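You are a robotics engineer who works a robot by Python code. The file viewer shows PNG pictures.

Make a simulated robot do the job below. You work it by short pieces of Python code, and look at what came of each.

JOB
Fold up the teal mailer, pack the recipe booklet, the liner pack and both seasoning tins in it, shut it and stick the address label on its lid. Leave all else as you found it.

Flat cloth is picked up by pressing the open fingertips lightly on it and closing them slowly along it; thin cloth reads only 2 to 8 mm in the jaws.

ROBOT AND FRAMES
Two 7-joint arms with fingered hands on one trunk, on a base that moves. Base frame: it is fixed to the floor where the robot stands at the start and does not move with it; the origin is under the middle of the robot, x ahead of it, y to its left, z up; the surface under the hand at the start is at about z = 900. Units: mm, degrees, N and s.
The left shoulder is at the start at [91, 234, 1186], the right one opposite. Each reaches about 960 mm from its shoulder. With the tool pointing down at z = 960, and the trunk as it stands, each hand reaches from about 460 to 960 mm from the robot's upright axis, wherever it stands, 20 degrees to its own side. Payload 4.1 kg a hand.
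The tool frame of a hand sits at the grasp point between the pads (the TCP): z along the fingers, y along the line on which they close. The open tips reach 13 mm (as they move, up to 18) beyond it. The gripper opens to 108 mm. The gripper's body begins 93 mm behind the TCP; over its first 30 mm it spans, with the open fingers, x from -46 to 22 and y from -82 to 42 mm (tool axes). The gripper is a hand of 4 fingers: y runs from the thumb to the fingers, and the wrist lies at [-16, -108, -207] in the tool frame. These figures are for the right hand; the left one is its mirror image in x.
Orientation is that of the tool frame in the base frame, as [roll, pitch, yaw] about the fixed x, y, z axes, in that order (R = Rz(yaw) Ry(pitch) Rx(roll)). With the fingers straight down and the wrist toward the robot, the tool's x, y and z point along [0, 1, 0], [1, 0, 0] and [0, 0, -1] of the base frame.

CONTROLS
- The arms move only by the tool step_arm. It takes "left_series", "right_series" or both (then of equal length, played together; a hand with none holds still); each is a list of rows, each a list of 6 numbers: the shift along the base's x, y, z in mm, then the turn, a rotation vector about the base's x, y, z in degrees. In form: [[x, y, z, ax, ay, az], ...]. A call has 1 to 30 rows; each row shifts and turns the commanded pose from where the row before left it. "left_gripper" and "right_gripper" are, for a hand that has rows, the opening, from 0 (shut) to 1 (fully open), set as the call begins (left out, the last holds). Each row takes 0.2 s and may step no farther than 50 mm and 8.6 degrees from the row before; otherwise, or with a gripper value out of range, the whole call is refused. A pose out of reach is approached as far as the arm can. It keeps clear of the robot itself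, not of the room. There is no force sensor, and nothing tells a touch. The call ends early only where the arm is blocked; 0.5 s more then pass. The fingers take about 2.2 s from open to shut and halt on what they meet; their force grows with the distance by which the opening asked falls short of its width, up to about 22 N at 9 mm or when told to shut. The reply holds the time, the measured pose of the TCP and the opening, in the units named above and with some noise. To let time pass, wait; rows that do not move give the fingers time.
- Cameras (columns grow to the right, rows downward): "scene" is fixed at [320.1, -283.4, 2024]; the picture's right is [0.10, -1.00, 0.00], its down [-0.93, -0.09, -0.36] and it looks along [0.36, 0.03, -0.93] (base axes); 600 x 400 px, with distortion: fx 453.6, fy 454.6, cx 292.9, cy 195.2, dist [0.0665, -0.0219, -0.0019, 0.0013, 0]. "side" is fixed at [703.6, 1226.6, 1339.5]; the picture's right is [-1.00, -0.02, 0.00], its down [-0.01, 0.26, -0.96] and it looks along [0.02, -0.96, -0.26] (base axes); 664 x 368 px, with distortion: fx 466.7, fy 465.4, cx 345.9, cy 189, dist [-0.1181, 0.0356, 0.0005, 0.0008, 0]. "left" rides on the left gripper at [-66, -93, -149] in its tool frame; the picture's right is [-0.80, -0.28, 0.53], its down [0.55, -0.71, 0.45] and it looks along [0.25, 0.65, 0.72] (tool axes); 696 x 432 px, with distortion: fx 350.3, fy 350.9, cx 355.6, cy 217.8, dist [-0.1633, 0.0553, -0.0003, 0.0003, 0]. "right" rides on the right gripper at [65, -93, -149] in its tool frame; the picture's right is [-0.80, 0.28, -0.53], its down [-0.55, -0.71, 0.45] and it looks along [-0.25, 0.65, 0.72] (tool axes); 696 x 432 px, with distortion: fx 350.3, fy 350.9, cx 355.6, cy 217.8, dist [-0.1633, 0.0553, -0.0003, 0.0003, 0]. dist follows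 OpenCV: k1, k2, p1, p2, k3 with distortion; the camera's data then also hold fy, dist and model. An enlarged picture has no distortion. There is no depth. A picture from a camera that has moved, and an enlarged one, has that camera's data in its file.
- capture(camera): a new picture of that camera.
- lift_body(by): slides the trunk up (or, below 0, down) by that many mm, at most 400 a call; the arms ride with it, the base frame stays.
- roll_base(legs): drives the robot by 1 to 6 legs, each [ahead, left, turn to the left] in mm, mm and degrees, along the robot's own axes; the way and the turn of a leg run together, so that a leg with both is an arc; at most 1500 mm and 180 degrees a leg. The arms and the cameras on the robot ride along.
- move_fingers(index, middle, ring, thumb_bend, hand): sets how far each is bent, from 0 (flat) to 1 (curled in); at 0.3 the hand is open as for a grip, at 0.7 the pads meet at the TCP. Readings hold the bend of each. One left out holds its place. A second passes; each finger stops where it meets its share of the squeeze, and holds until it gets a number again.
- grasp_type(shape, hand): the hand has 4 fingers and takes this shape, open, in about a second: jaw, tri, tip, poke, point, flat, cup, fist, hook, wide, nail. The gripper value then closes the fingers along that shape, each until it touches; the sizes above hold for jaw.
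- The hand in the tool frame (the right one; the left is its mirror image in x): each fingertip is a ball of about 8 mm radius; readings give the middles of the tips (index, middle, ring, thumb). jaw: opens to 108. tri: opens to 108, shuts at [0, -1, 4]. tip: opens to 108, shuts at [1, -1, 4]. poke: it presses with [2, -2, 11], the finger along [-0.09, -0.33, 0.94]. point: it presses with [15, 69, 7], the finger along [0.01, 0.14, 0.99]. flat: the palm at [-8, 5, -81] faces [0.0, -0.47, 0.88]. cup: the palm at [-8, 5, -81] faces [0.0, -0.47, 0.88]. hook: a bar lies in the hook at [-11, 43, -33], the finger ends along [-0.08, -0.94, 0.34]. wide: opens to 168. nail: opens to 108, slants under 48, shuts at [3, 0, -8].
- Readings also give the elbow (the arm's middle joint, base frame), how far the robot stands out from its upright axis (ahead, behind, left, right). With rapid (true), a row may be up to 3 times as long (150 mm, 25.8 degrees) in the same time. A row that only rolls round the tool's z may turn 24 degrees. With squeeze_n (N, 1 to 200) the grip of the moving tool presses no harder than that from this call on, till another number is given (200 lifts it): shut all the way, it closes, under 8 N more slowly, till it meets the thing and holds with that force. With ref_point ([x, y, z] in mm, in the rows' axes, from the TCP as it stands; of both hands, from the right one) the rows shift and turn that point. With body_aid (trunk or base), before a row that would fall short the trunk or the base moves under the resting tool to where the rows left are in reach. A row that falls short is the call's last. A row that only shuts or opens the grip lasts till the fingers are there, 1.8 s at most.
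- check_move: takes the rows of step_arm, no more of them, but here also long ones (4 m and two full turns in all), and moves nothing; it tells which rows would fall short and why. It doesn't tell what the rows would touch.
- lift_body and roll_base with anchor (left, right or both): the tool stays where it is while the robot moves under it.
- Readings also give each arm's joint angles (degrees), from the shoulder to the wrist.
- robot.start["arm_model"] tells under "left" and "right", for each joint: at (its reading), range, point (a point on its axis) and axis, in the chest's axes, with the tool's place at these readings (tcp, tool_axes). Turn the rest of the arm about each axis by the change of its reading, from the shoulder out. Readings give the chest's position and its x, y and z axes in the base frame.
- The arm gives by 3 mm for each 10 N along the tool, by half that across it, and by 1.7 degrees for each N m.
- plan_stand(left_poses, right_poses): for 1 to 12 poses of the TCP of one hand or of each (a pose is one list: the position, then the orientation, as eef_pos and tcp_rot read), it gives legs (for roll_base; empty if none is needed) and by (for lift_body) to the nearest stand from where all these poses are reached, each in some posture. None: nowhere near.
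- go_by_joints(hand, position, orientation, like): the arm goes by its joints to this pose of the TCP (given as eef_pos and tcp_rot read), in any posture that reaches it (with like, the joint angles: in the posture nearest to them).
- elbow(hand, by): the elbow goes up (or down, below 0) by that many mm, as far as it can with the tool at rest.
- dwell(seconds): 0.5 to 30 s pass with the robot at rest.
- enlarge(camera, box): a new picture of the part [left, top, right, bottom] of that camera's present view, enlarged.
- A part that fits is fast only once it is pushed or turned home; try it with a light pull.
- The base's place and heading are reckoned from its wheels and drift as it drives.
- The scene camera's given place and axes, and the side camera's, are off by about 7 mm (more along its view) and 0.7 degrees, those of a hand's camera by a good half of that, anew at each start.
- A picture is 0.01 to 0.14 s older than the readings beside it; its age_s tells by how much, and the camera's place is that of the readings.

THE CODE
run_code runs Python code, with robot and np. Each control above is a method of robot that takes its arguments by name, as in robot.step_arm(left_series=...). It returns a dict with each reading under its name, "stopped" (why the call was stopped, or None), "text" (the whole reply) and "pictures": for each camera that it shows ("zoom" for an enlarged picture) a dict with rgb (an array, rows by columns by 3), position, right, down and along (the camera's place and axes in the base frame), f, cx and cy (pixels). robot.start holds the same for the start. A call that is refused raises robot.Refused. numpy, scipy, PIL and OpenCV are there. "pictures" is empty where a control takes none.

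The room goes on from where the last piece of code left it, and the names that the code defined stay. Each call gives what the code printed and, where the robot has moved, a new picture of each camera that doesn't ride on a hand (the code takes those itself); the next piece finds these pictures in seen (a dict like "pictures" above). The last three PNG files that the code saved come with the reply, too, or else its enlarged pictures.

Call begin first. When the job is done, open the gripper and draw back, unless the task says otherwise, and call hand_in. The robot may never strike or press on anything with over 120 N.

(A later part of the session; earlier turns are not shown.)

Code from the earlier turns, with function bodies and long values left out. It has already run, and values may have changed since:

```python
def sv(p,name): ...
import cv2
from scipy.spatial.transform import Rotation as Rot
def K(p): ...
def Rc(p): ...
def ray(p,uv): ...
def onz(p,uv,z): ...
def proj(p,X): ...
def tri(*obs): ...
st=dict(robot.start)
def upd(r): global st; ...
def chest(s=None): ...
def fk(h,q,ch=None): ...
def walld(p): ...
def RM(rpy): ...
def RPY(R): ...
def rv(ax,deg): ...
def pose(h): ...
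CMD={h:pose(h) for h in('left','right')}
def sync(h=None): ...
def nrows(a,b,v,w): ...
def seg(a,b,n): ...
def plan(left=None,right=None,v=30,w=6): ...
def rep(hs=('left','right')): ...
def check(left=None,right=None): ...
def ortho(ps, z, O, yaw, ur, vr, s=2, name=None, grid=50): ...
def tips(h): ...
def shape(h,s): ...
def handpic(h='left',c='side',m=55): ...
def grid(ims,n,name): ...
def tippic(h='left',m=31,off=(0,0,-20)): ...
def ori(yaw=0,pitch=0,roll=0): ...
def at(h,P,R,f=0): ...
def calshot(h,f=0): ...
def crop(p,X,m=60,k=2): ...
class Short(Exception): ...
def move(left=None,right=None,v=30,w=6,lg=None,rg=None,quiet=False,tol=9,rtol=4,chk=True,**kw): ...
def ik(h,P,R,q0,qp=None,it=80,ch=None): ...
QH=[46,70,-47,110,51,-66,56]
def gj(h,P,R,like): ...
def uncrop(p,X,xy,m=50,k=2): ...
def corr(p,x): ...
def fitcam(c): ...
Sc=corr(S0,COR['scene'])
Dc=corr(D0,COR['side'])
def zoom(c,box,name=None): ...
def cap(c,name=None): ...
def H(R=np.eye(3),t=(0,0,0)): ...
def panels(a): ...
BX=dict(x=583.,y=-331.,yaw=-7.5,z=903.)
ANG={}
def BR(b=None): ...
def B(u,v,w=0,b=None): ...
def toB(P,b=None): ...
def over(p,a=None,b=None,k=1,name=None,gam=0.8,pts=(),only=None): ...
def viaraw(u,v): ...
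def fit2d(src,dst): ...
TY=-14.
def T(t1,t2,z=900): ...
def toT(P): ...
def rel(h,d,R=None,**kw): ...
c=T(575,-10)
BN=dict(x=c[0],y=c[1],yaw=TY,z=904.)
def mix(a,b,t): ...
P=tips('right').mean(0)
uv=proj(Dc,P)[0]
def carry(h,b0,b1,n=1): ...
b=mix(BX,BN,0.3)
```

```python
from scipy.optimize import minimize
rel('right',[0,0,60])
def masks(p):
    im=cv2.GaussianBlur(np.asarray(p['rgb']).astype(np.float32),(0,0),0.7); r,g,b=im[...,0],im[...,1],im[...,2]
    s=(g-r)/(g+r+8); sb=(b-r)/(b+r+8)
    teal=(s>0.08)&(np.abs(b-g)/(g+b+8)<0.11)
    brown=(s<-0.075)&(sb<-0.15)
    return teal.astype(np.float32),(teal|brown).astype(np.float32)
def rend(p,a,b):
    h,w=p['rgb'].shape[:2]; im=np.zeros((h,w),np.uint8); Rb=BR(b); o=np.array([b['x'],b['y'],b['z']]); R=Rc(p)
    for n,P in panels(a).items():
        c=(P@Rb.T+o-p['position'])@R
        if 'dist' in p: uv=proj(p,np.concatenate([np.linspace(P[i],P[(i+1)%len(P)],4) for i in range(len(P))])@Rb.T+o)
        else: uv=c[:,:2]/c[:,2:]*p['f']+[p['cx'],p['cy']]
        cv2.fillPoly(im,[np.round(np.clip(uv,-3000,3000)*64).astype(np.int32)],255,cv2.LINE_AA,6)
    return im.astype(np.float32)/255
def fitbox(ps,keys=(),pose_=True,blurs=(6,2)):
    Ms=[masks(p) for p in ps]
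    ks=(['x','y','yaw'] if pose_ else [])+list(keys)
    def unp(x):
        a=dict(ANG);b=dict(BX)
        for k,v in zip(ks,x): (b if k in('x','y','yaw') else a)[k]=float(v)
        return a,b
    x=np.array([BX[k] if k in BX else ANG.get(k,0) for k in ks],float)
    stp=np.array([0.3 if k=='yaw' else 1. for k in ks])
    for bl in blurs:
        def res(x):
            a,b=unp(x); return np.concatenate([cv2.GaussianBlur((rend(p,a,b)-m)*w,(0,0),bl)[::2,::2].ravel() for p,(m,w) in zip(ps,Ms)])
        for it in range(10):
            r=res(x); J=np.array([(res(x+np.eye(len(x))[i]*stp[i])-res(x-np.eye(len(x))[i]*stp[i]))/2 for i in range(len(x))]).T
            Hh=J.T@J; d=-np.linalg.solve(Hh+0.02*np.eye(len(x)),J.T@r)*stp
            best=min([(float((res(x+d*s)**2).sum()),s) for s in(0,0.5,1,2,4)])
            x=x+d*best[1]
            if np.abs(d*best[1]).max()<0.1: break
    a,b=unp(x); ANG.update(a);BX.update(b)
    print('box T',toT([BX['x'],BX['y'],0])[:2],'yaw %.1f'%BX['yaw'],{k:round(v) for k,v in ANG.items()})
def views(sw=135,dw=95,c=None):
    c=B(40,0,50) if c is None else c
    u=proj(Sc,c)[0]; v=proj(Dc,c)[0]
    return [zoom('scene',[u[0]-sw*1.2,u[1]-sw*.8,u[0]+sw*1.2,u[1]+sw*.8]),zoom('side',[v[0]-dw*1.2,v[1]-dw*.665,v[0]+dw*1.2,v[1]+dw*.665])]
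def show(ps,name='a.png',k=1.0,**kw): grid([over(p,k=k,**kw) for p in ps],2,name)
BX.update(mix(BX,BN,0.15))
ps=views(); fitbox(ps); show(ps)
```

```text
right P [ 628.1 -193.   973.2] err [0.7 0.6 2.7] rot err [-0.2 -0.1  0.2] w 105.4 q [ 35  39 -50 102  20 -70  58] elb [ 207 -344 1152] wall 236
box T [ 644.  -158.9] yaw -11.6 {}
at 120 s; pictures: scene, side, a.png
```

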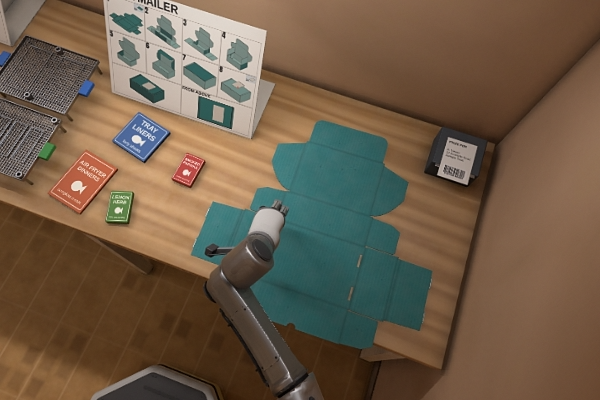

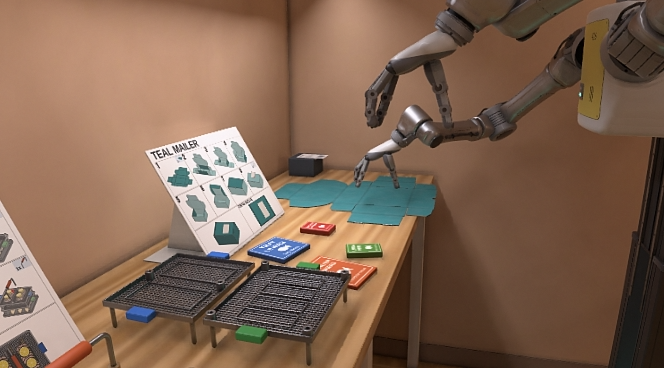

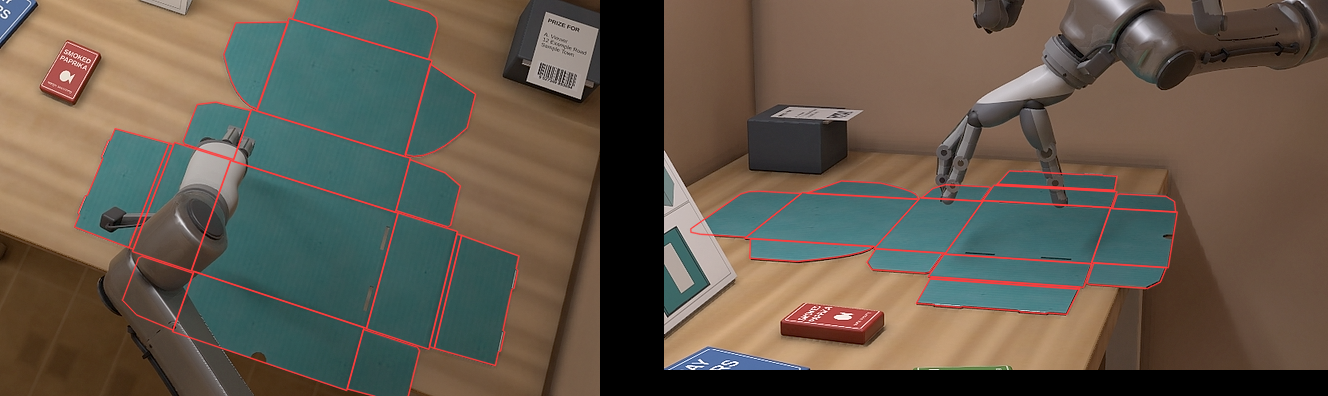

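```python
for i in range(3):
    upd(robot.dwell(seconds=0.6)); rep(['right'])
r=robot.step_arm(right_series=[[0]*6]); upd(r); rep(['right'])
```

```text
right P [ 627.9 -193.   973.2] err [0.5 0.6 2.7] rot err [-0.2 -0.1  0.3] w 105.4 q [ 35  39 -50 102  20 -70  58] elb [ 207 -344 1152] wall 236
right P [ 627.8 -192.9  973.1] err [0.4 0.7 2.6] rot err [-0.2 -0.1  0.3] w 105.4 q [ 35  39 -50 102  20 -70  58] elb [ 207 -344 1152] wall 236
right P [ 627.8 -192.9  973.1] err [0.4 0.7 2.6] rot err [-0.2 -0.1  0.3] w 105.4 q [ 35  39 -50 102  20 -70  58] elb [ 207 -344 1152] wall 236
right P [ 627.8 -192.9  973.1] err [0.4 0.7 2.6] rot err [-0.2 -0.1  0.3] w 105.4 q [ 35  39 -50 102  20 -70  58] elb [ 207 -344 1152] wall 236
at 123 s; pictures: scene, side
```

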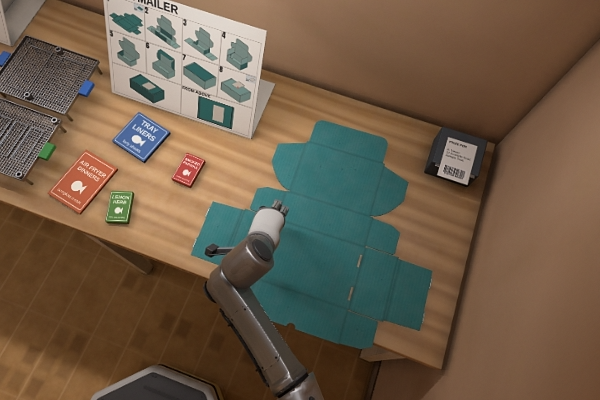

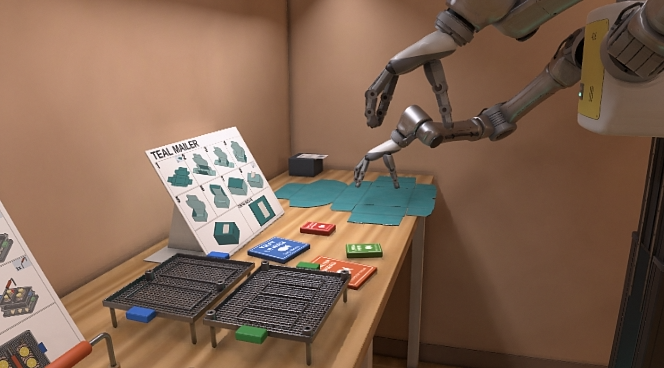

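```python
for d in([0,0,-20],[0,0,20],[0,0,20],[0,0,-20],[20,0,0],[-20,0,0],[0,20,0],[0,-20,0],[0,0,-3],[0,0,-3],[0,0,3],[0,0,3]):
    rel('right',d,quiet=True); print(d,pose('right')[0]-CMD['right'][0])
```

```text
[0, 0, -20] [ 0.4 -0.1  1.8]
[0, 0, 20] [0.  0.4 1.3]
[0, 0, 20] [-0.3  0.1  2.4]
[0, 0, -20] [-1.9 -0.4  2.2]
[20, 0, 0] [ 0.1 -1.4  2.6]
[-20, 0, 0] [0.5 0.6 2.5]
[0, 20, 0] [-0.6 -0.2  1.9]
[0, -20, 0] [-2.  -1.4  1.2]
[0, 0, -3] [-0.2  0.5  0.1]
[0, 0, -3] [-0.9 -0.8  1.5]
[0, 0, 3] [-0.5  0.8  0.4]
[0, 0, 3] [-1.3 -0.4 -0.1]
at 130 s; pictures: scene, side
```

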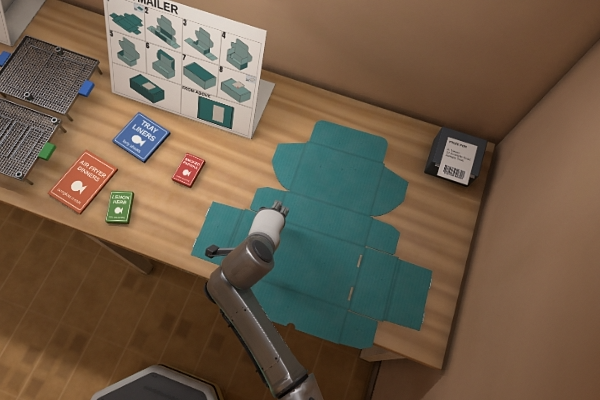

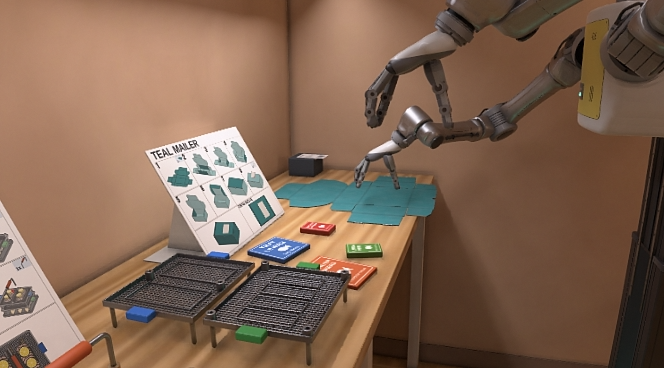

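```python
CMD['right']=(CMD['right'][0]+[0,0,1.2],CMD['right'][1])
move(right=(B(55,0,30),ori(BX['yaw'],1.0))); move(right=(B(55,0,6),None),v=6)
b=mix(BX,BN,0.5)
move(right=carry('right',BX,b),v=10)
BX.update(b); print(toT([b['x'],b['y'],0]),b['yaw'])
ps=views(); fitbox(ps); show(ps)
```

```text
right P [ 638.7 -322.6  934.5] err [-1.6 -1.6  1.5] rot err [-0.2  0.2 -0. ] w 105.4 q [ 34  46 -48  87  29 -53  47] elb [ 189 -378 1177] wall 198
right P [ 641.5 -321.7  913.3] err [ 1.2 -0.7  4.3] rot err [-0.4 -0.4  0.1] w 105.3 q [ 33  44 -48  84  27 -50  47] elb [ 190 -366 1165] wall 210
right P [ 625.7 -242.9  912.9] err [ 1.1 -1.3  3.9] rot err [-0.5 -0.7  0.2] w 102.0 q [ 31  40 -50  92  17 -59  56] elb [ 188 -343 1137] wall 233
[609.5 -84.4   0. ] -12.791743770325386
box T [ 644.6 -157.9] yaw -11.7 {}
at 135 s; pictures: scene, side, a.png
```

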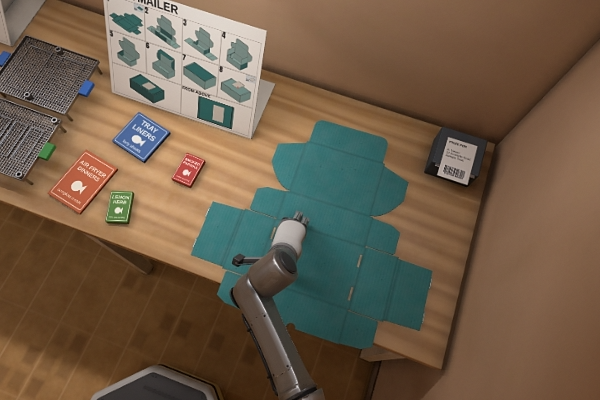

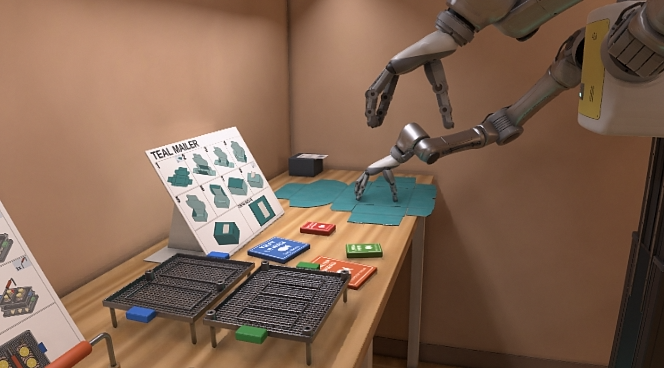

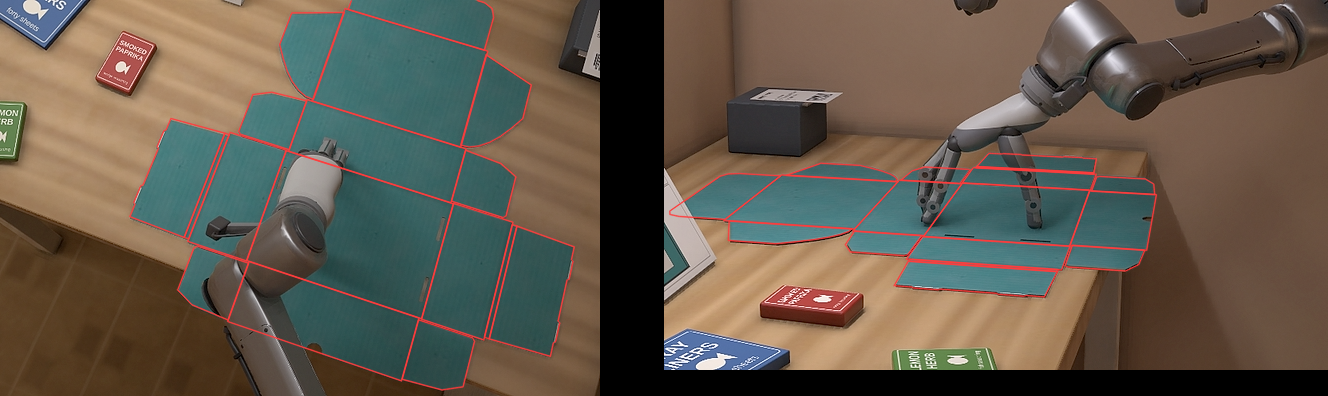

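```python
rel('right',[0,0,90])
def fing(h,**kw):
    r=upd(robot.move_fingers(hand=h,**kw)); return r
shape('right','point')
fing('right',index=0.0); upd(robot.dwell(seconds=1))
print(st['right_fingertips'],st['right_bend'])
move(right=(T(520,-100,1020),ori(-14,15)))
P,R=pose('right'); uv=proj(Dc,P+R@np.array([0,-30,-90]))[0]
p=zoom('side',[uv[0]-90,uv[1]-50,uv[0]+90,uv[1]+50],'a.png')
uv=proj(Sc,P+R@np.array([0,-30,-90]))[0]
p=zoom('scene',[uv[0]-120,uv[1]-80,uv[0]+120,uv[1]+80],'b.png')
```

```text
right P [ 624.  -241.5 1000.5] err [-0.6  0.1  1.5] rot err [-0.1 -0.1  0.3] w 107.6 q [ 35  45 -47 103  25 -69  56] elb [ 196 -371 1174] wall 207
[[11.9, 99.9, -22.2], [-10.3, -6.7, -59.0], [-26.9, -10.7, -66.3], [11.1, 35.5, -31.3]] [0.02, 0.98, 1.0, 0.99]
right P [ 482.1 -225.  1019.5] err [ 1.7 -2.2 -0.5] rot err [-0.1  0.2 -0. ] w 57.7 q [ 11  52 -44 130  -3 -70  67] elb [  45 -390 1145] wall 150
at 142 s; pictures: scene, side, a.png, b.png
```

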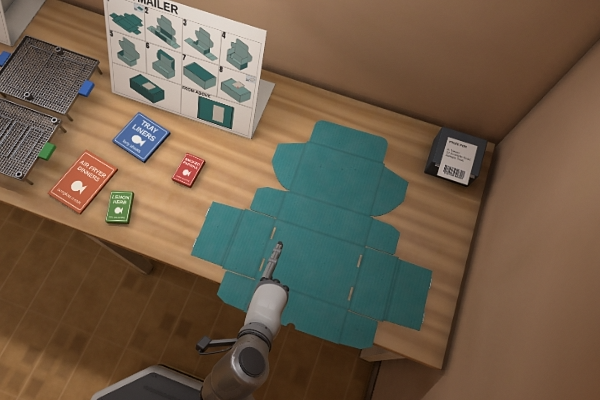

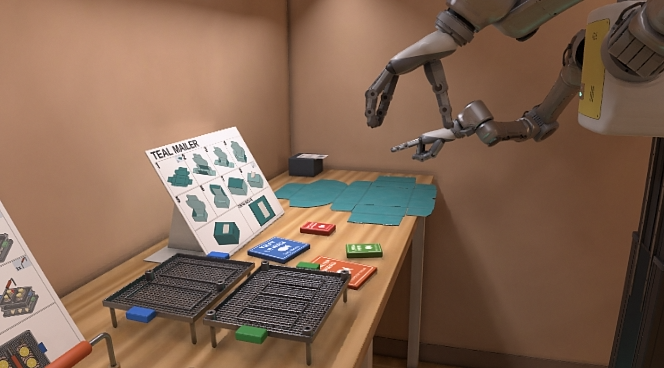

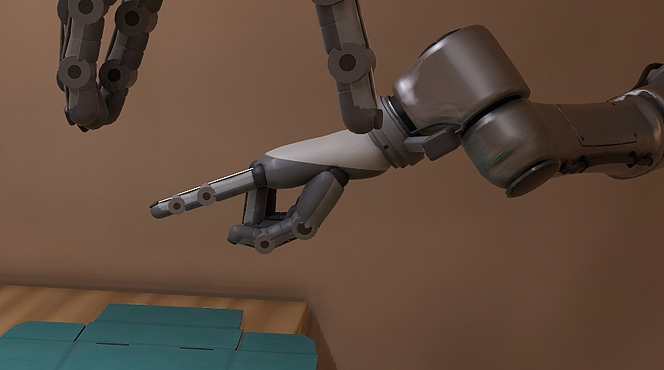

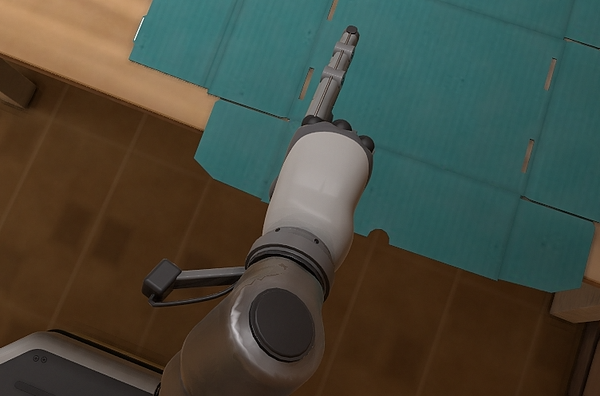

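```python
def arm_spheres(h,q):
    P,R,pts,axs=fk(h,q); s=1 if h=='right' else -1
    a=axs[5]*np.sign((pts[4]-pts[5])@axs[5]); wj=pts[5]+65*a
    S=[(pts[3],68,'elbow'),(wj+12*a,46,'housing'),(pts[5],52,'wrist'),(pts[6],44,'wrist7')]
    S+=[(pts[4]+(wj-pts[4])*t,44,'fore') for t in(0,.33,.66)]
    S+=[(P+R@np.array([s*x,y,z]),r,n) for x,y,z,r,n in[(65,-93,-149,20,'cam'),(-12,-62,-145,34,'cuff'),(-12,-25,-118,32,'palm'),(-28,15,-97,20,'palm'),(5,15,-97,20,'palm')]]
    return S
def sdbox(p,lo,hi):
    d=np.maximum(np.array(lo)-p,p-np.array(hi)); return np.linalg.norm(np.maximum(d,0))+min(d.max(),0)
OBST={'table':((517,-515,800),(1135,1100,900)),'rwall':((-1000,-900,0),(2000,-525,3000)),'bwall':((1145,-900,0),(2000,2000,3000)),
 'card1':((908,110,900),(1105,530,1020)),'card2':((950,110,1000),(1060,530,1150)),'disp':((980,-475,900),(1090,-360,975)),'racks':((530,560,900),(950,1000,975))}
def clear(h,q):
    out=[]
    for c,r,n in arm_spheres(h,q):
        t=toT(c)
        for k,(lo,hi) in OBST.items(): out.append((round(sdbox(t,lo,hi)-r),n,k))
    return min(out)
def pre(left=None,right=None):
    rows,end=plan(left,right,40,8); out={}
    for h in rows:
        q=np.array(st[h+'_joint angles']);P,R=CMD[h]; worst=(999,); me=0
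        for d in rows[h]:
            P=P+np.array(d[:3]); R=Rot.from_rotvec(np.radians(d[3:])).as_matrix()@R
            q,e,_=ik(h,P,R,q,it=6); worst=min(worst,clear(h,q)); me=max(me,e)
        out[h]=(worst,np.round(q).astype(int).tolist(),round(me,1))
    return out
_move=move
def move(left=None,right=None,mc=12,**kw):
    o=pre(left,right)
    if any(v[0][0]<mc for v in o.values()): print(o); raise Short('clearance')
    return _move(left,right,**kw)
def rep(hs=('left','right')):
    for h in hs:
        P,R=pose(h); e=P-CMD[h][0]; er=np.degrees(Rot.from_matrix(R@CMD[h][1].T).as_rotvec())
        print(h[0].upper(),'inB',toB(P),'err',e,'rerr',er,'w',st[h+'_grip_width'],'q',np.round(st[h+'_joint angles']).astype(int),clear(h,st[h+'_joint angles']))
def oB(yaw=0,pitch=0,roll=0): return ori(BX['yaw']+yaw,pitch,roll)
def probe(h,ix=0.0):
    shape(h,'point'); fing(h,index=ix); upd(robot.dwell(seconds=1)); print(st[h+'_fingertips'])
shape('right','jaw')
move(right=(B(10,-30,80),oB(0,-20)),rg=0.12); upd(robot.dwell(seconds=1)); print(st['right_fingertips'])
probe('left')
tl=at('left',T(430,0,1000),ori(-54,30)); q,e,pts=ik('left',*tl,QH,QH); print(tl[0],q,e,clear('left',q))
q0=np.array(st['left_joint angles'])
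for t in np.linspace(0,1,6): print(toT(fk('left',q0+(q-q0)*t)[0]),clear('left',q0+(q-q0)*t))
```

```text
R inB [ 10.7 -32.1  79.3] err [ 0.3 -2.2 -0.7] rerr [ 0.4  0.3 -0.2] w 14.3 q [ 43  51 -47  88  56 -74  37] (124, 'elbow', 'rwall')
[[8.5, 13.8, 5.5], [-10.2, 14.1, 4.6], [-26.9, 14.8, 0.6], [0.1, -15.3, 3.6]]
[[-9.7, 73.9, -2.6], [10.1, -7.9, -55.4], [26.7, -10.0, -67.9], [-10.5, 34.3, -28.0]]
[388.2 -47.6 960.8] [ 15.6  22.2 -77.5 113.5 -36.  -50.7  63.3] 4.188765960480113e-13 (186, 'palm', 'table')
[ 469.8  581.2 1250.9] (356, 'palm', 'racks')
[ 509.   540.8 1147.9] (250, 'palm', 'racks')
[ 520.4  461.5 1045.2] (164, 'palm', 'racks')
[501.3 344.7 965.6] (144, 'palm', 'table')
[454.7 200.4 931.7] (121, 'palm', 'table')
[388.2  47.7 960.8] (186, 'palm', 'table')
at 150 s; pictures: scene, side
```

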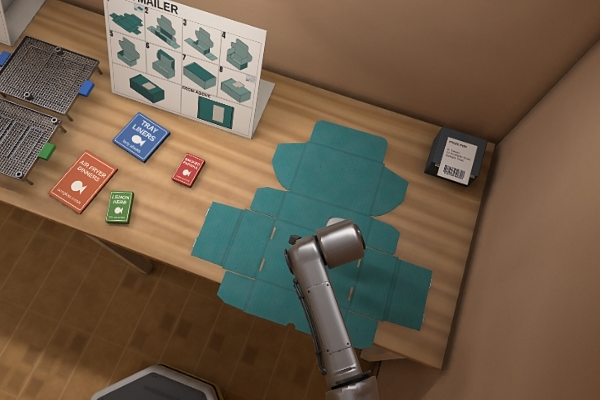

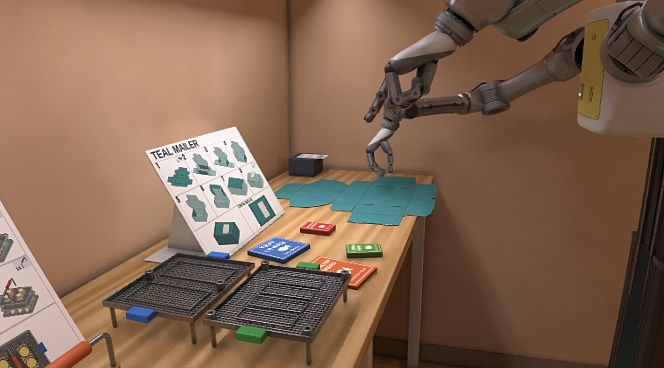

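```python
r=fing('left',index=0.0); print(st['left_fingertips'],st['left_bend'])
q,e,pts=ik('left',T(500,300,1130),ori(-35,10),QH,QH); print(q)
gj('left',T(500,300,1130),ori(-35,10),q)
print(st['left_fingertips'],st['left_bend'])
move(left=at('left',T(430,0,1000),ori(-54,30)))
```

```text
[[-10.9, 90.4, -11.6], [10.1, -7.9, -55.4], [26.7, -10.0, -67.9], [-10.5, 34.3, -28.0]] [0.11, 0.96, 1.0, 1.0]
[ 38.   57.  -56.1 142.7  21.2 -77.6  65.2]
L inB [-126.   464.1  228.1] err [0.6 0.7 1.1] rerr [0.  0.2 0.1] w 54.6 q [ 37  57 -55 144  21 -79  64] (301, 'elbow', 'racks')
[[-13.7, 104.1, -25.7], [10.1, -7.9, -55.4], [26.7, -10.0, -67.9], [-10.5, 34.3, -28.0]] [0.0, 0.96, 1.0, 1.0]
L inB [-257.6  228.8   22.3] err [-1.3  0.6 -0.4] rerr [ 0.   0.1 -0.1] w 54.5 q [ 13  24 -78 110 -42 -45  69] (172, 'palm', 'table')
at 157 s; pictures: scene, side
```

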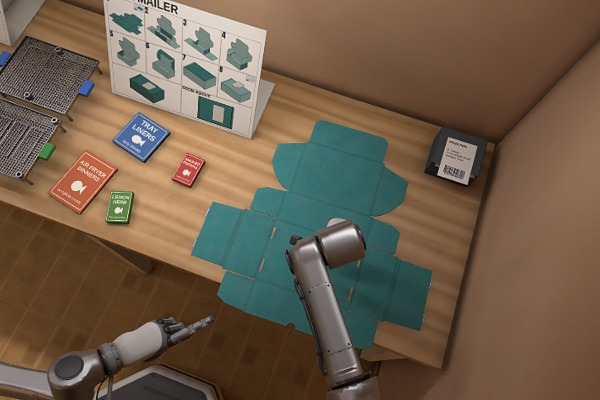

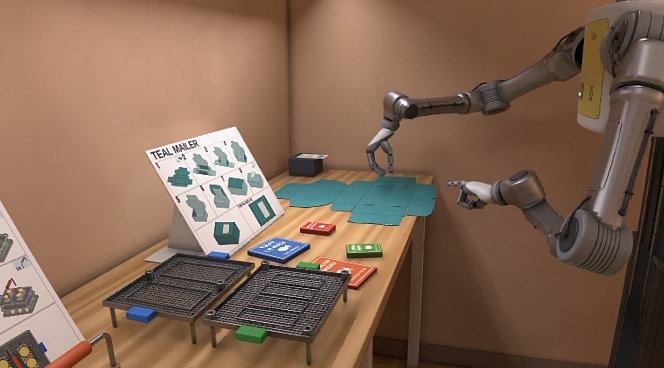

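```python
Rl=ori(-54,28)
move(left=[at('left',B(-200,120,-25),Rl),at('left',B(-147,70,-25),Rl)])
move(left=at('left',B(-143,70,38),Rl),v=8)
ps=views(); show(ps)
```

```text
L inB [-196.2  132.1  -95.8] err [ 0.3 -1.8  0.8] rerr [ 0.3 -0.   0.2] w 54.5 q [ 16   5 -72  70 -56 -29  85] (64, 'palm', 'table')
L inB [-193.6  133.4  -33.4] err [-0.8 -0.3  0.2] rerr [ 0.5 -0.   0.3] w 56.9 q [ 20   9 -76  85 -40 -39  72] (84, 'palm', 'table')
at 162 s; pictures: scene, side, a.png
```

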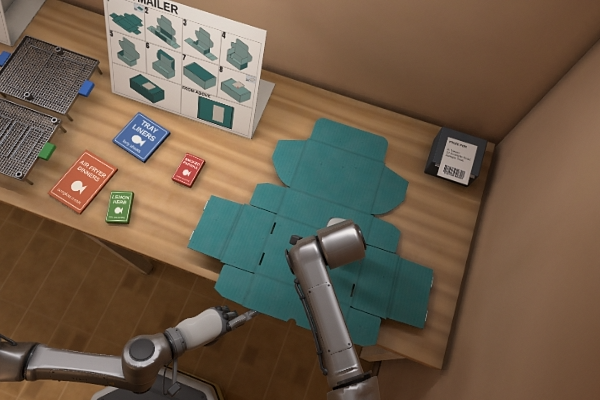

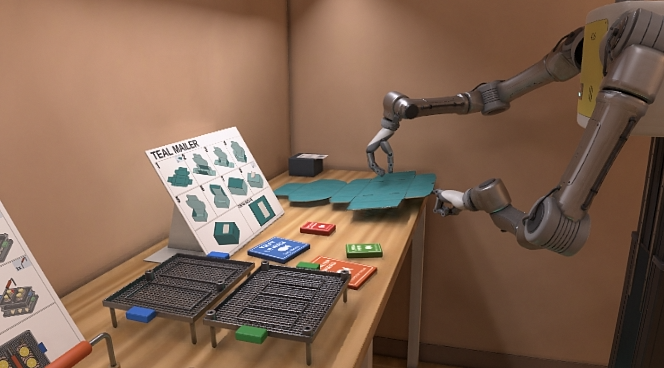

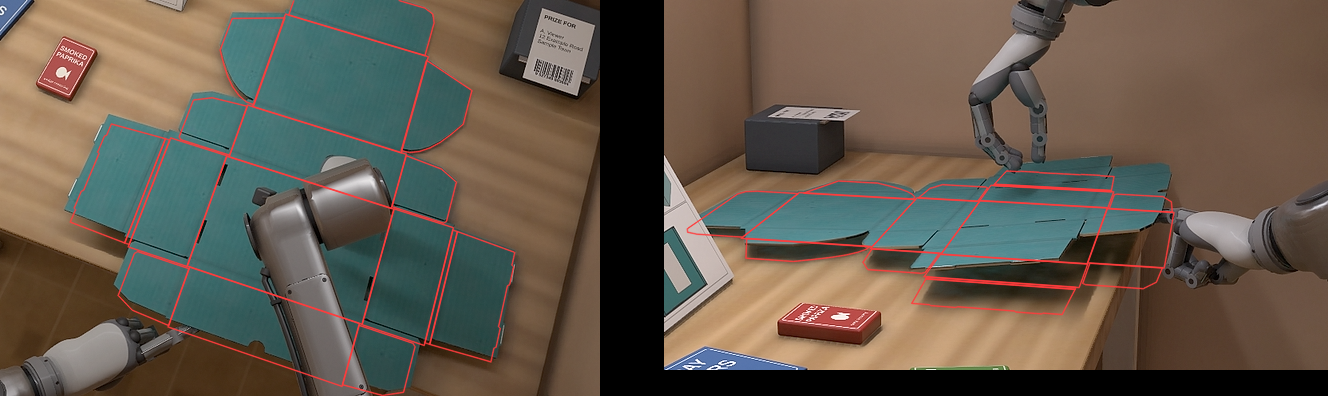

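```python
move(left=at('left',B(-147,70,-14),Rl),v=10)
ps=views(); fitbox(ps)
def press(h,dz=3.5,step=1.5,n=12):
    for i in range(n):
        rel(h,[0,0,-step],quiet=True)
        e=pose(h)[0][2]-CMD[h][0][2]
        if e>dz: break
    print('press',i,e,toB(tips(h)).tolist() if 0 else toB(tips(h))[:,2])
move(right=(B(5,-20,24),oB(0,-20))); press('right',4)
def arcF(th,r=62,d=10.5,v=70):
    t=np.radians(th); return B(-81.5-r*np.cos(t)-d*np.sin(t),v,r*np.sin(t)-d*np.cos(t))
move(left=[at('left',arcF(th),ori(-54,28-th*0.1)) for th in range(0,91,10)],v=8)
rep(['right'])
ANG['F']=90; ps=views(); fitbox(ps,['F']); show(ps)
```

```text
L inB [-195.9  132.6  -89.4] err [-0.1 -1.4  1.3] rerr [ 0.3 -0.2  0.2] w 55.1 q [ 16   6 -72  72 -54 -30  83] (64, 'palm', 'table')
box T [ 648.2 -159. ] yaw -11.6 {}
R inB [  5.8 -23.4  24.6] err [ 0.1 -3.5  0.6] rerr [ 0.2 -0.  -0.1] w 11.4 q [ 40  47 -49  83  51 -69  36] (95, 'palm', 'table')
press 7 4.7000000000000455 [ 8.5  7.6 11.1 18.4]
L inB [-152.1  140.     4. ] err [-1.9 -0.3  2.5] rerr [-0.  -0.1 -0.6] w 54.0 q [ 32  11 -77  91 -14 -49  61] (88, 'palm', 'table')
R inB [  7.9 -19.2  18.8] err [3.  0.2 6.8] rerr [ 0.3 -0.8 -0.1] w 12.7 q [ 40  46 -49  82  50 -68  36] (91, 'palm', 'table')
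box T [ 654.5 -156.3] yaw -14.2 {'F': 80}
at 175 s; pictures: scene, side, a.png
```

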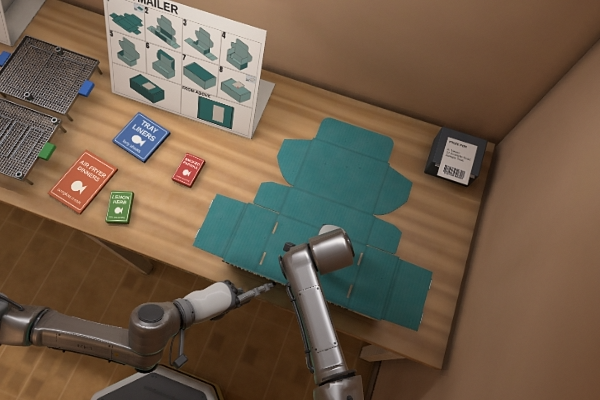

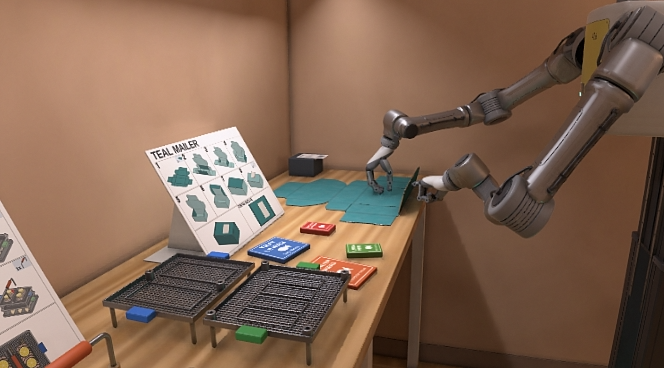

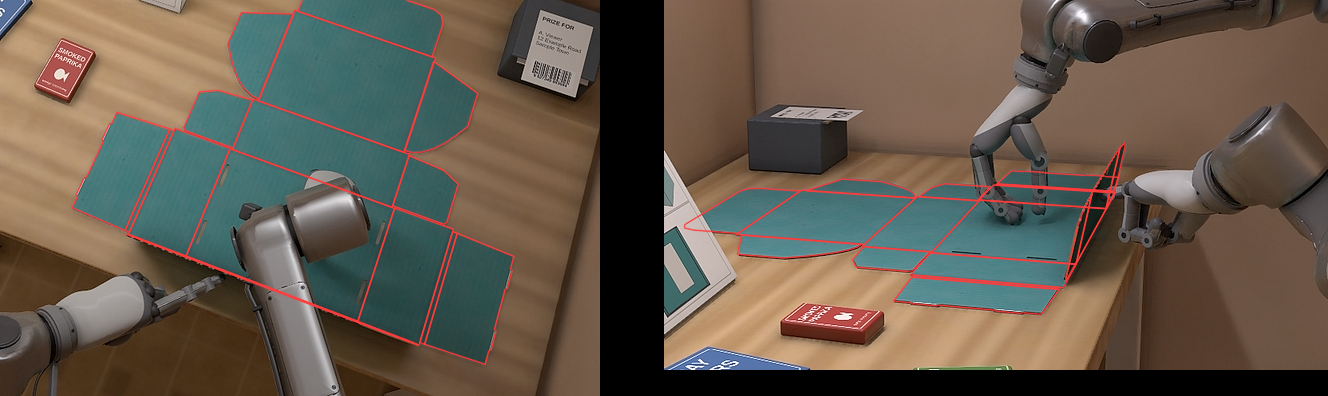

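```python
move(left=[at('left',arcF(th),ori(-54,28-th*0.1)) for th in range(70,-1,-10)],v=12)
upd(robot.dwell(seconds=1))
ANG['F']=45; ps=views(); fitbox(ps,['F']); show(ps)
upd(robot.dwell(seconds=10))
ps=views(); fitbox(ps,['F']); rep()
```

```text
L inB [-197.5  129.8  -79.6] err [-1.4 -0.6  1.4] rerr [ 0.  0. -0.] w 55.7 q [ 17   6 -71  73 -51 -28  80] (51, 'palm', 'table')
box T [ 654.  -156.1] yaw -14.1 {'F': 49}
box T [ 654.1 -156.1] yaw -14.2 {'F': 49}
L inB [-197.1  129.2  -80.2] err [-1.6 -1.2  0.8] rerr [-0.1 -0.1  0.1] w 55.5 q [ 17   6 -71  73 -51 -28  80] (51, 'palm', 'table')
R inB [  3.8 -22.6  17.7] err [ 3.7 -0.9  5.7] rerr [ 0.1 -0.5 -0.1] w 11.7 q [ 40  46 -49  82  50 -68  36] (90, 'palm', 'table')
at 189 s; pictures: scene, side, a.png
```

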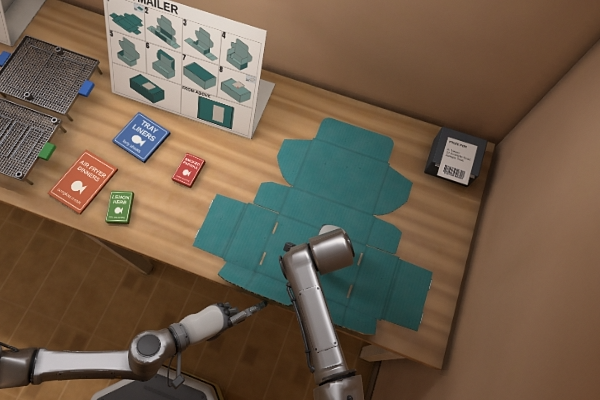

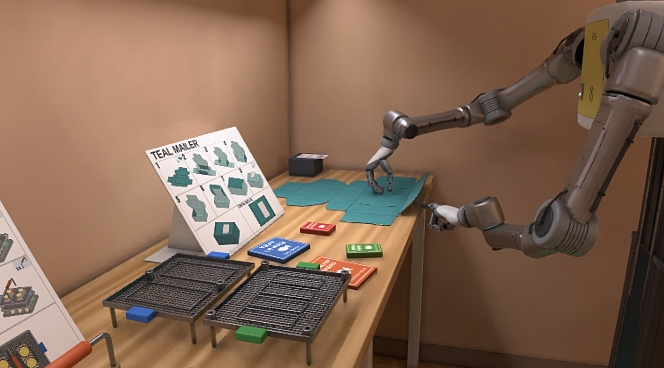

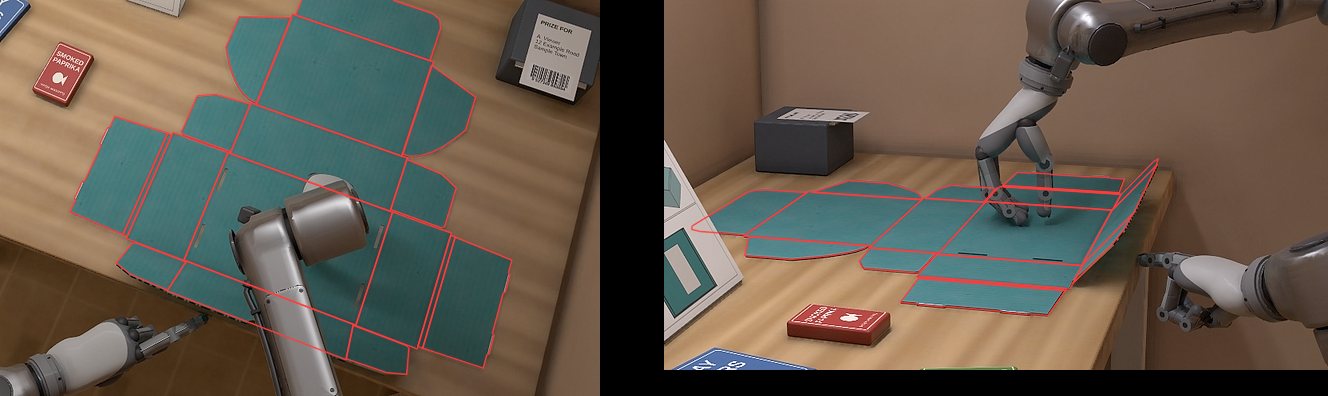

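```python
move(left=at('left',arcF(35,68,v=20),ori(-54,25)))
move(left=[at('left',arcF(th,68,v=20),ori(-54,28-th*0.15)) for th in list(range(45,121,10))+[124]],v=6)
ANG['F']=120; ps=views(); fitbox(ps,['F']); show(ps); rep()
move(left=[at('left',arcF(th,68,v=20),ori(-54,28-th*0.15)) for th in range(110,59,-10)],v=12)
upd(robot.dwell(seconds=1))
ANG['F']=90; ps=views(); fitbox(ps,['F']); show(ps,'b.png')
```

```text
L inB [-197.9   84.   -38.6] err [ 0.3 -0.2  0.9] rerr [ 0.2 -0.1  0. ] w 54.3 q [ 23   3 -76  78 -35 -40  70] (71, 'palm', 'table')
L inB [-121.5   91.5   19.8] err [-1.5  0.5  1.4] rerr [-0.4 -0.4 -0.5] w 54.0 q [ 41   3 -72  83   4 -56  52] (104, 'palm', 'table')
box T [ 654.1 -156.1] yaw -14.2 {'F': 120}
L inB [-121.5   91.5   19.8] err [-1.5  0.5  1.4] rerr [-0.4 -0.4 -0.5] w 54.0 q [ 41   3 -72  83   4 -56  52] (104, 'palm', 'table')
R inB [  3.7 -22.6  17.7] err [ 3.6 -0.9  5.7] rerr [ 0.1 -0.5 -0.1] w 11.7 q [ 40  46 -49  82  50 -68  36] (91, 'palm', 'table')
L inB [-184.    86.5   -3.5] err [ 0.5 -0.2  0.9] rerr [ 0.  -0.2 -0.1] w 57.7 q [ 29   3 -76  86 -18 -50  60] (88, 'palm', 'table')
box T [ 654.3 -156. ] yaw -14.2 {'F': 80}
at 199 s; pictures: scene, side, a.png, b.png
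```

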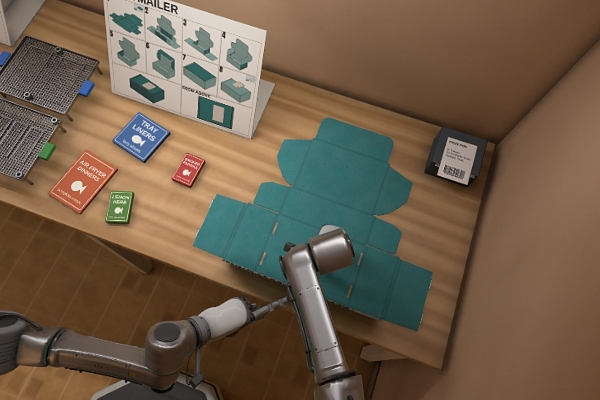

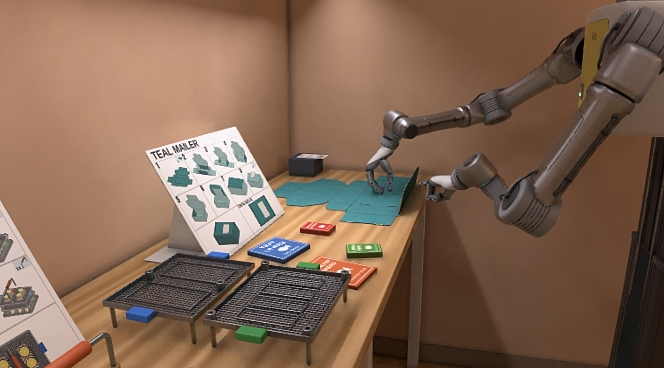

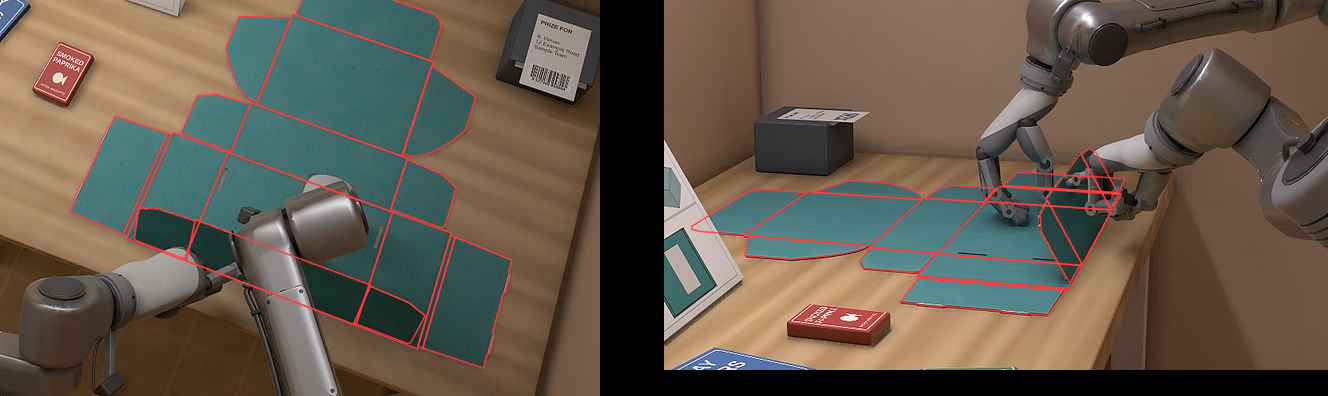

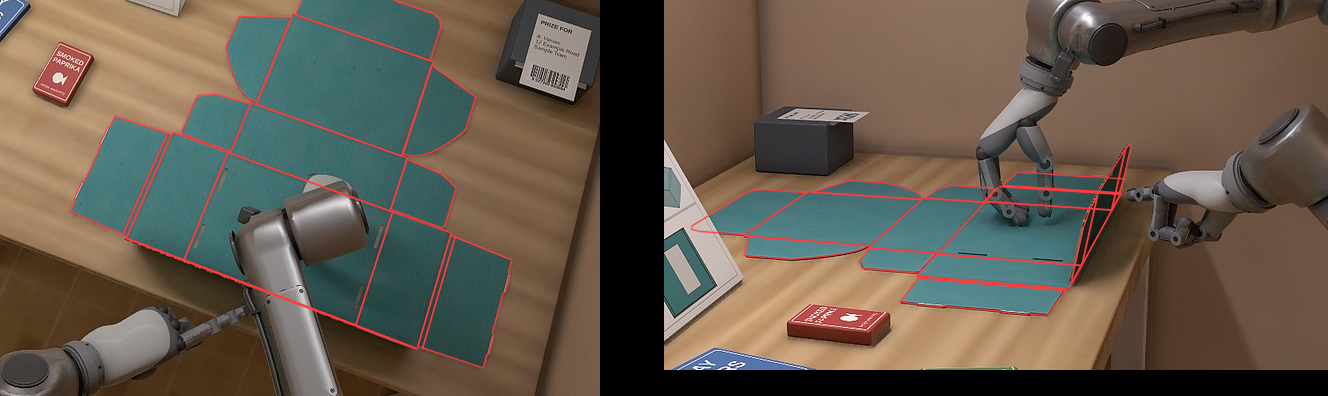

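```python
move(right=(B(5,-20,30),None)); move(right=(B(32,-10,24),oB(0,-20))); press('right',4.5)
move(left=[at('left',arcF(th,68,v=20),ori(-54,28-th*0.17)) for th in list(range(70,131,10))+[139]],v=6)
ANG['F']=135; ps=views(); fitbox(ps,['F']); show(ps); rep()
move(left=[at('left',arcF(th,68,v=20),ori(-54,28-th*0.17)) for th in range(130,59,-10)],v=12)
upd(robot.dwell(seconds=1))
ANG['F']=90; ps=views(); fitbox(ps,['F']); show(ps,'b.png')
```

```text
R inB [  5.1 -21.2  30.9] err [-0.2 -1.2  0.9] rerr [ 0.2 -0.  -0.3] w 11.7 q [ 41  47 -49  83  51 -70  37] (102, 'palm', 'table')
R inB [ 33.5 -10.7  22.9] err [ 1.3 -1.1 -1.1] rerr [0.  0.1 0.2] w 12.3 q [ 44  42 -50  76  51 -69  36] (95, 'palm', 'table')
press 8 4.7999999999999545 [ 8.2  6.2  9.7 17.1]
L inB [-107.3   96.2   17.7] err [ 0.6 -0.4  2.7] rerr [-0.7 -0.6 -0.1] w 55.4 q [ 44   2 -71  80  11 -58  49] (100, 'palm', 'table')
box T [ 655.9 -156.3] yaw -14.2 {'F': 135}
L inB [-108.9   96.4   17.7] err [ 0.6 -0.4  2.7] rerr [-0.7 -0.6 -0.1] w 55.4 q [ 44   2 -71  80  11 -58  49] (100, 'palm', 'table')
R inB [31.5 -9.  17. ] err [1.2 0.4 6.5] rerr [ 0.  -0.6  0.1] w 11.5 q [ 44  42 -51  74  51 -67  36] (89, 'palm', 'table')
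L inB [-183.2   90.8   -5. ] err [ 0.6 -0.4 -0.6] rerr [-0.1  0.1  0. ] w 53.8 q [ 30   4 -76  86 -16 -51  59] (86, 'palm', 'table')
box T [ 655.9 -156.3] yaw -14.2 {'F': 90}
at 214 s; pictures: scene, side, a.png, b.png
```

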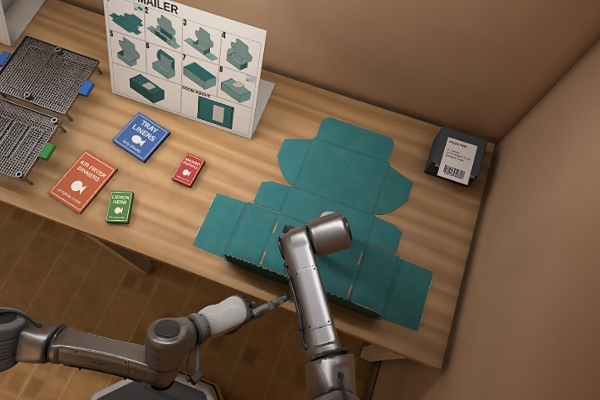

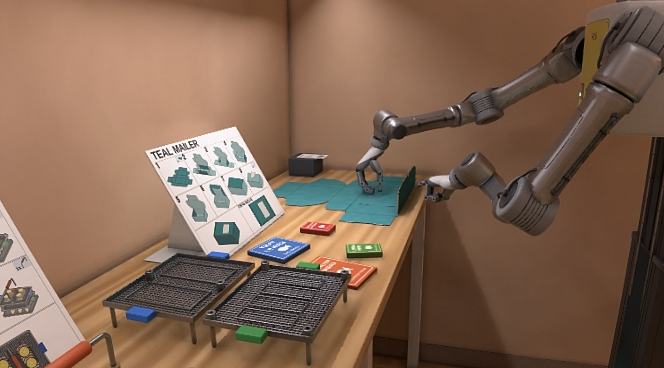

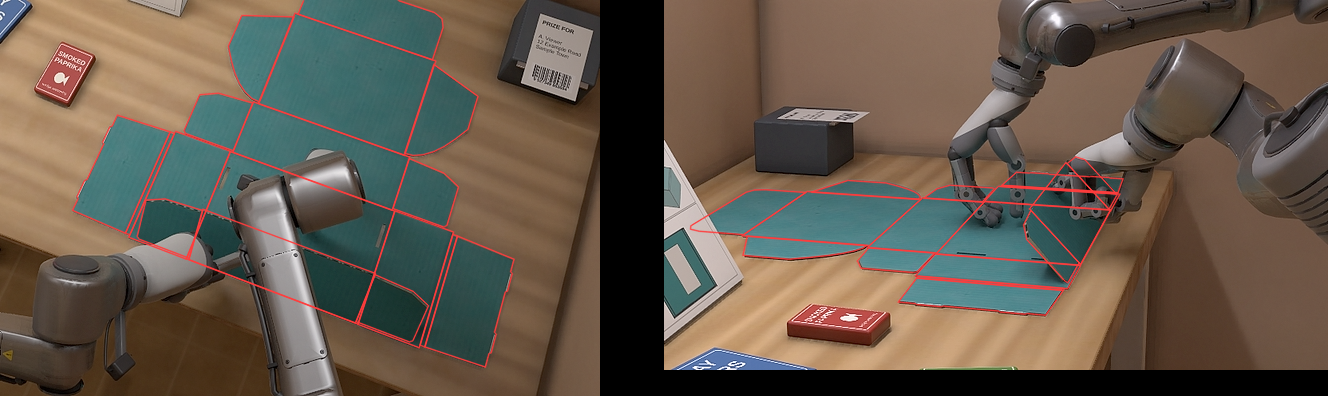

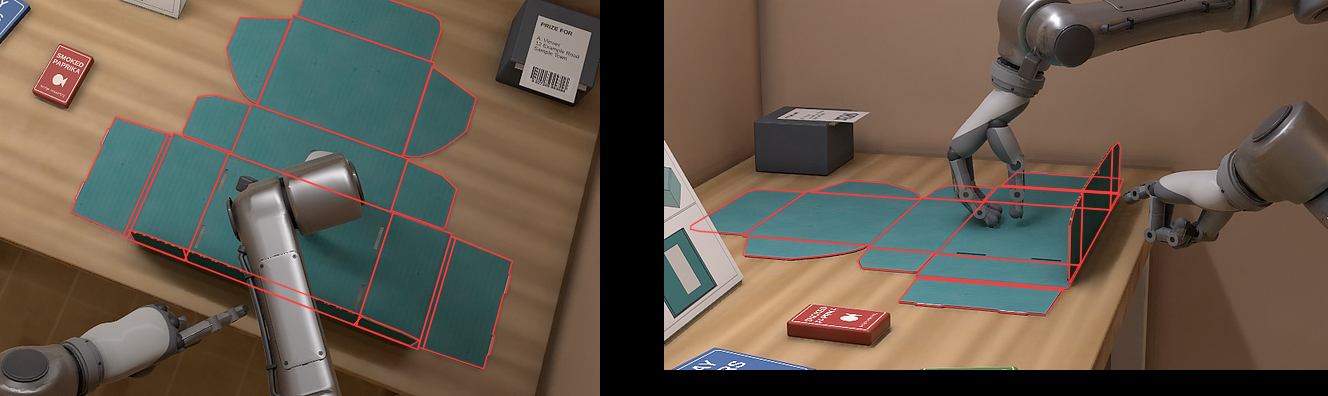

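```python
move(left=[(T(400,120,980),ori(-54,15)),(T(430,300,1050),ori(-54,10))])
rel('right',[0,0,110])
move(right=(B(-83,0,125),oB(0,0)),rg=0.45)
move(right=(B(-83,0,58),oB(0,0)),v=15)
upd(robot.step_arm(right_series=[[0]*6],right_gripper=0,squeeze_n=15)); upd(robot.dwell(seconds=0.7)); rep(['right']); print(toB(tips('right')))
ps=views(); fitbox(ps,['F']); show(ps)
```

```text
L inB [-226.2  453.3  148. ] err [ 0.8 -2.5  1. ] rerr [-0.2 -0.   0. ] w 53.8 q [ 26  64 -63 143  13 -54  52] (241, 'palm', 'table')
R inB [ 31.3  -8.4 118.9] err [ 1.2  1.  -1.6] rerr [0.  0.  0.1] w 12.6 q [ 48  48 -46  85  56 -79  39] (146, 'elbow', 'rwall')
R inB [-81.9   0.8 126.1] err [1.3 0.5 1.1] rerr [ 0.3  0.  -0.1] w 48.9 q [ 24  60 -42 121  28 -71  60] (66, 'elbow', 'rwall')
R inB [-81.2  -0.8  57.6] err [ 1.6 -1.3 -0.4] rerr [ 0.3  0.  -0.1] w 48.9 q [ 21  55 -45 114  21 -64  60] (81, 'elbow', 'rwall')
R inB [-81.2  -0.6  57.4] err [ 1.6 -1.1 -0.6] rerr [ 0.3  0.  -0.1] w 0.0 q [ 21  55 -45 114  21 -64  60] (81, 'elbow', 'rwall')
[[-78.1   8.3  53.8]
 [-78.5 -10.3  53.6]
 [-78.2 -27.6  57.2]
 [-92.   -0.2  54.9]]
box T [ 655.6 -156.3] yaw -14.3 {'F': 84}
at 226 s; pictures: scene, side, a.png
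```

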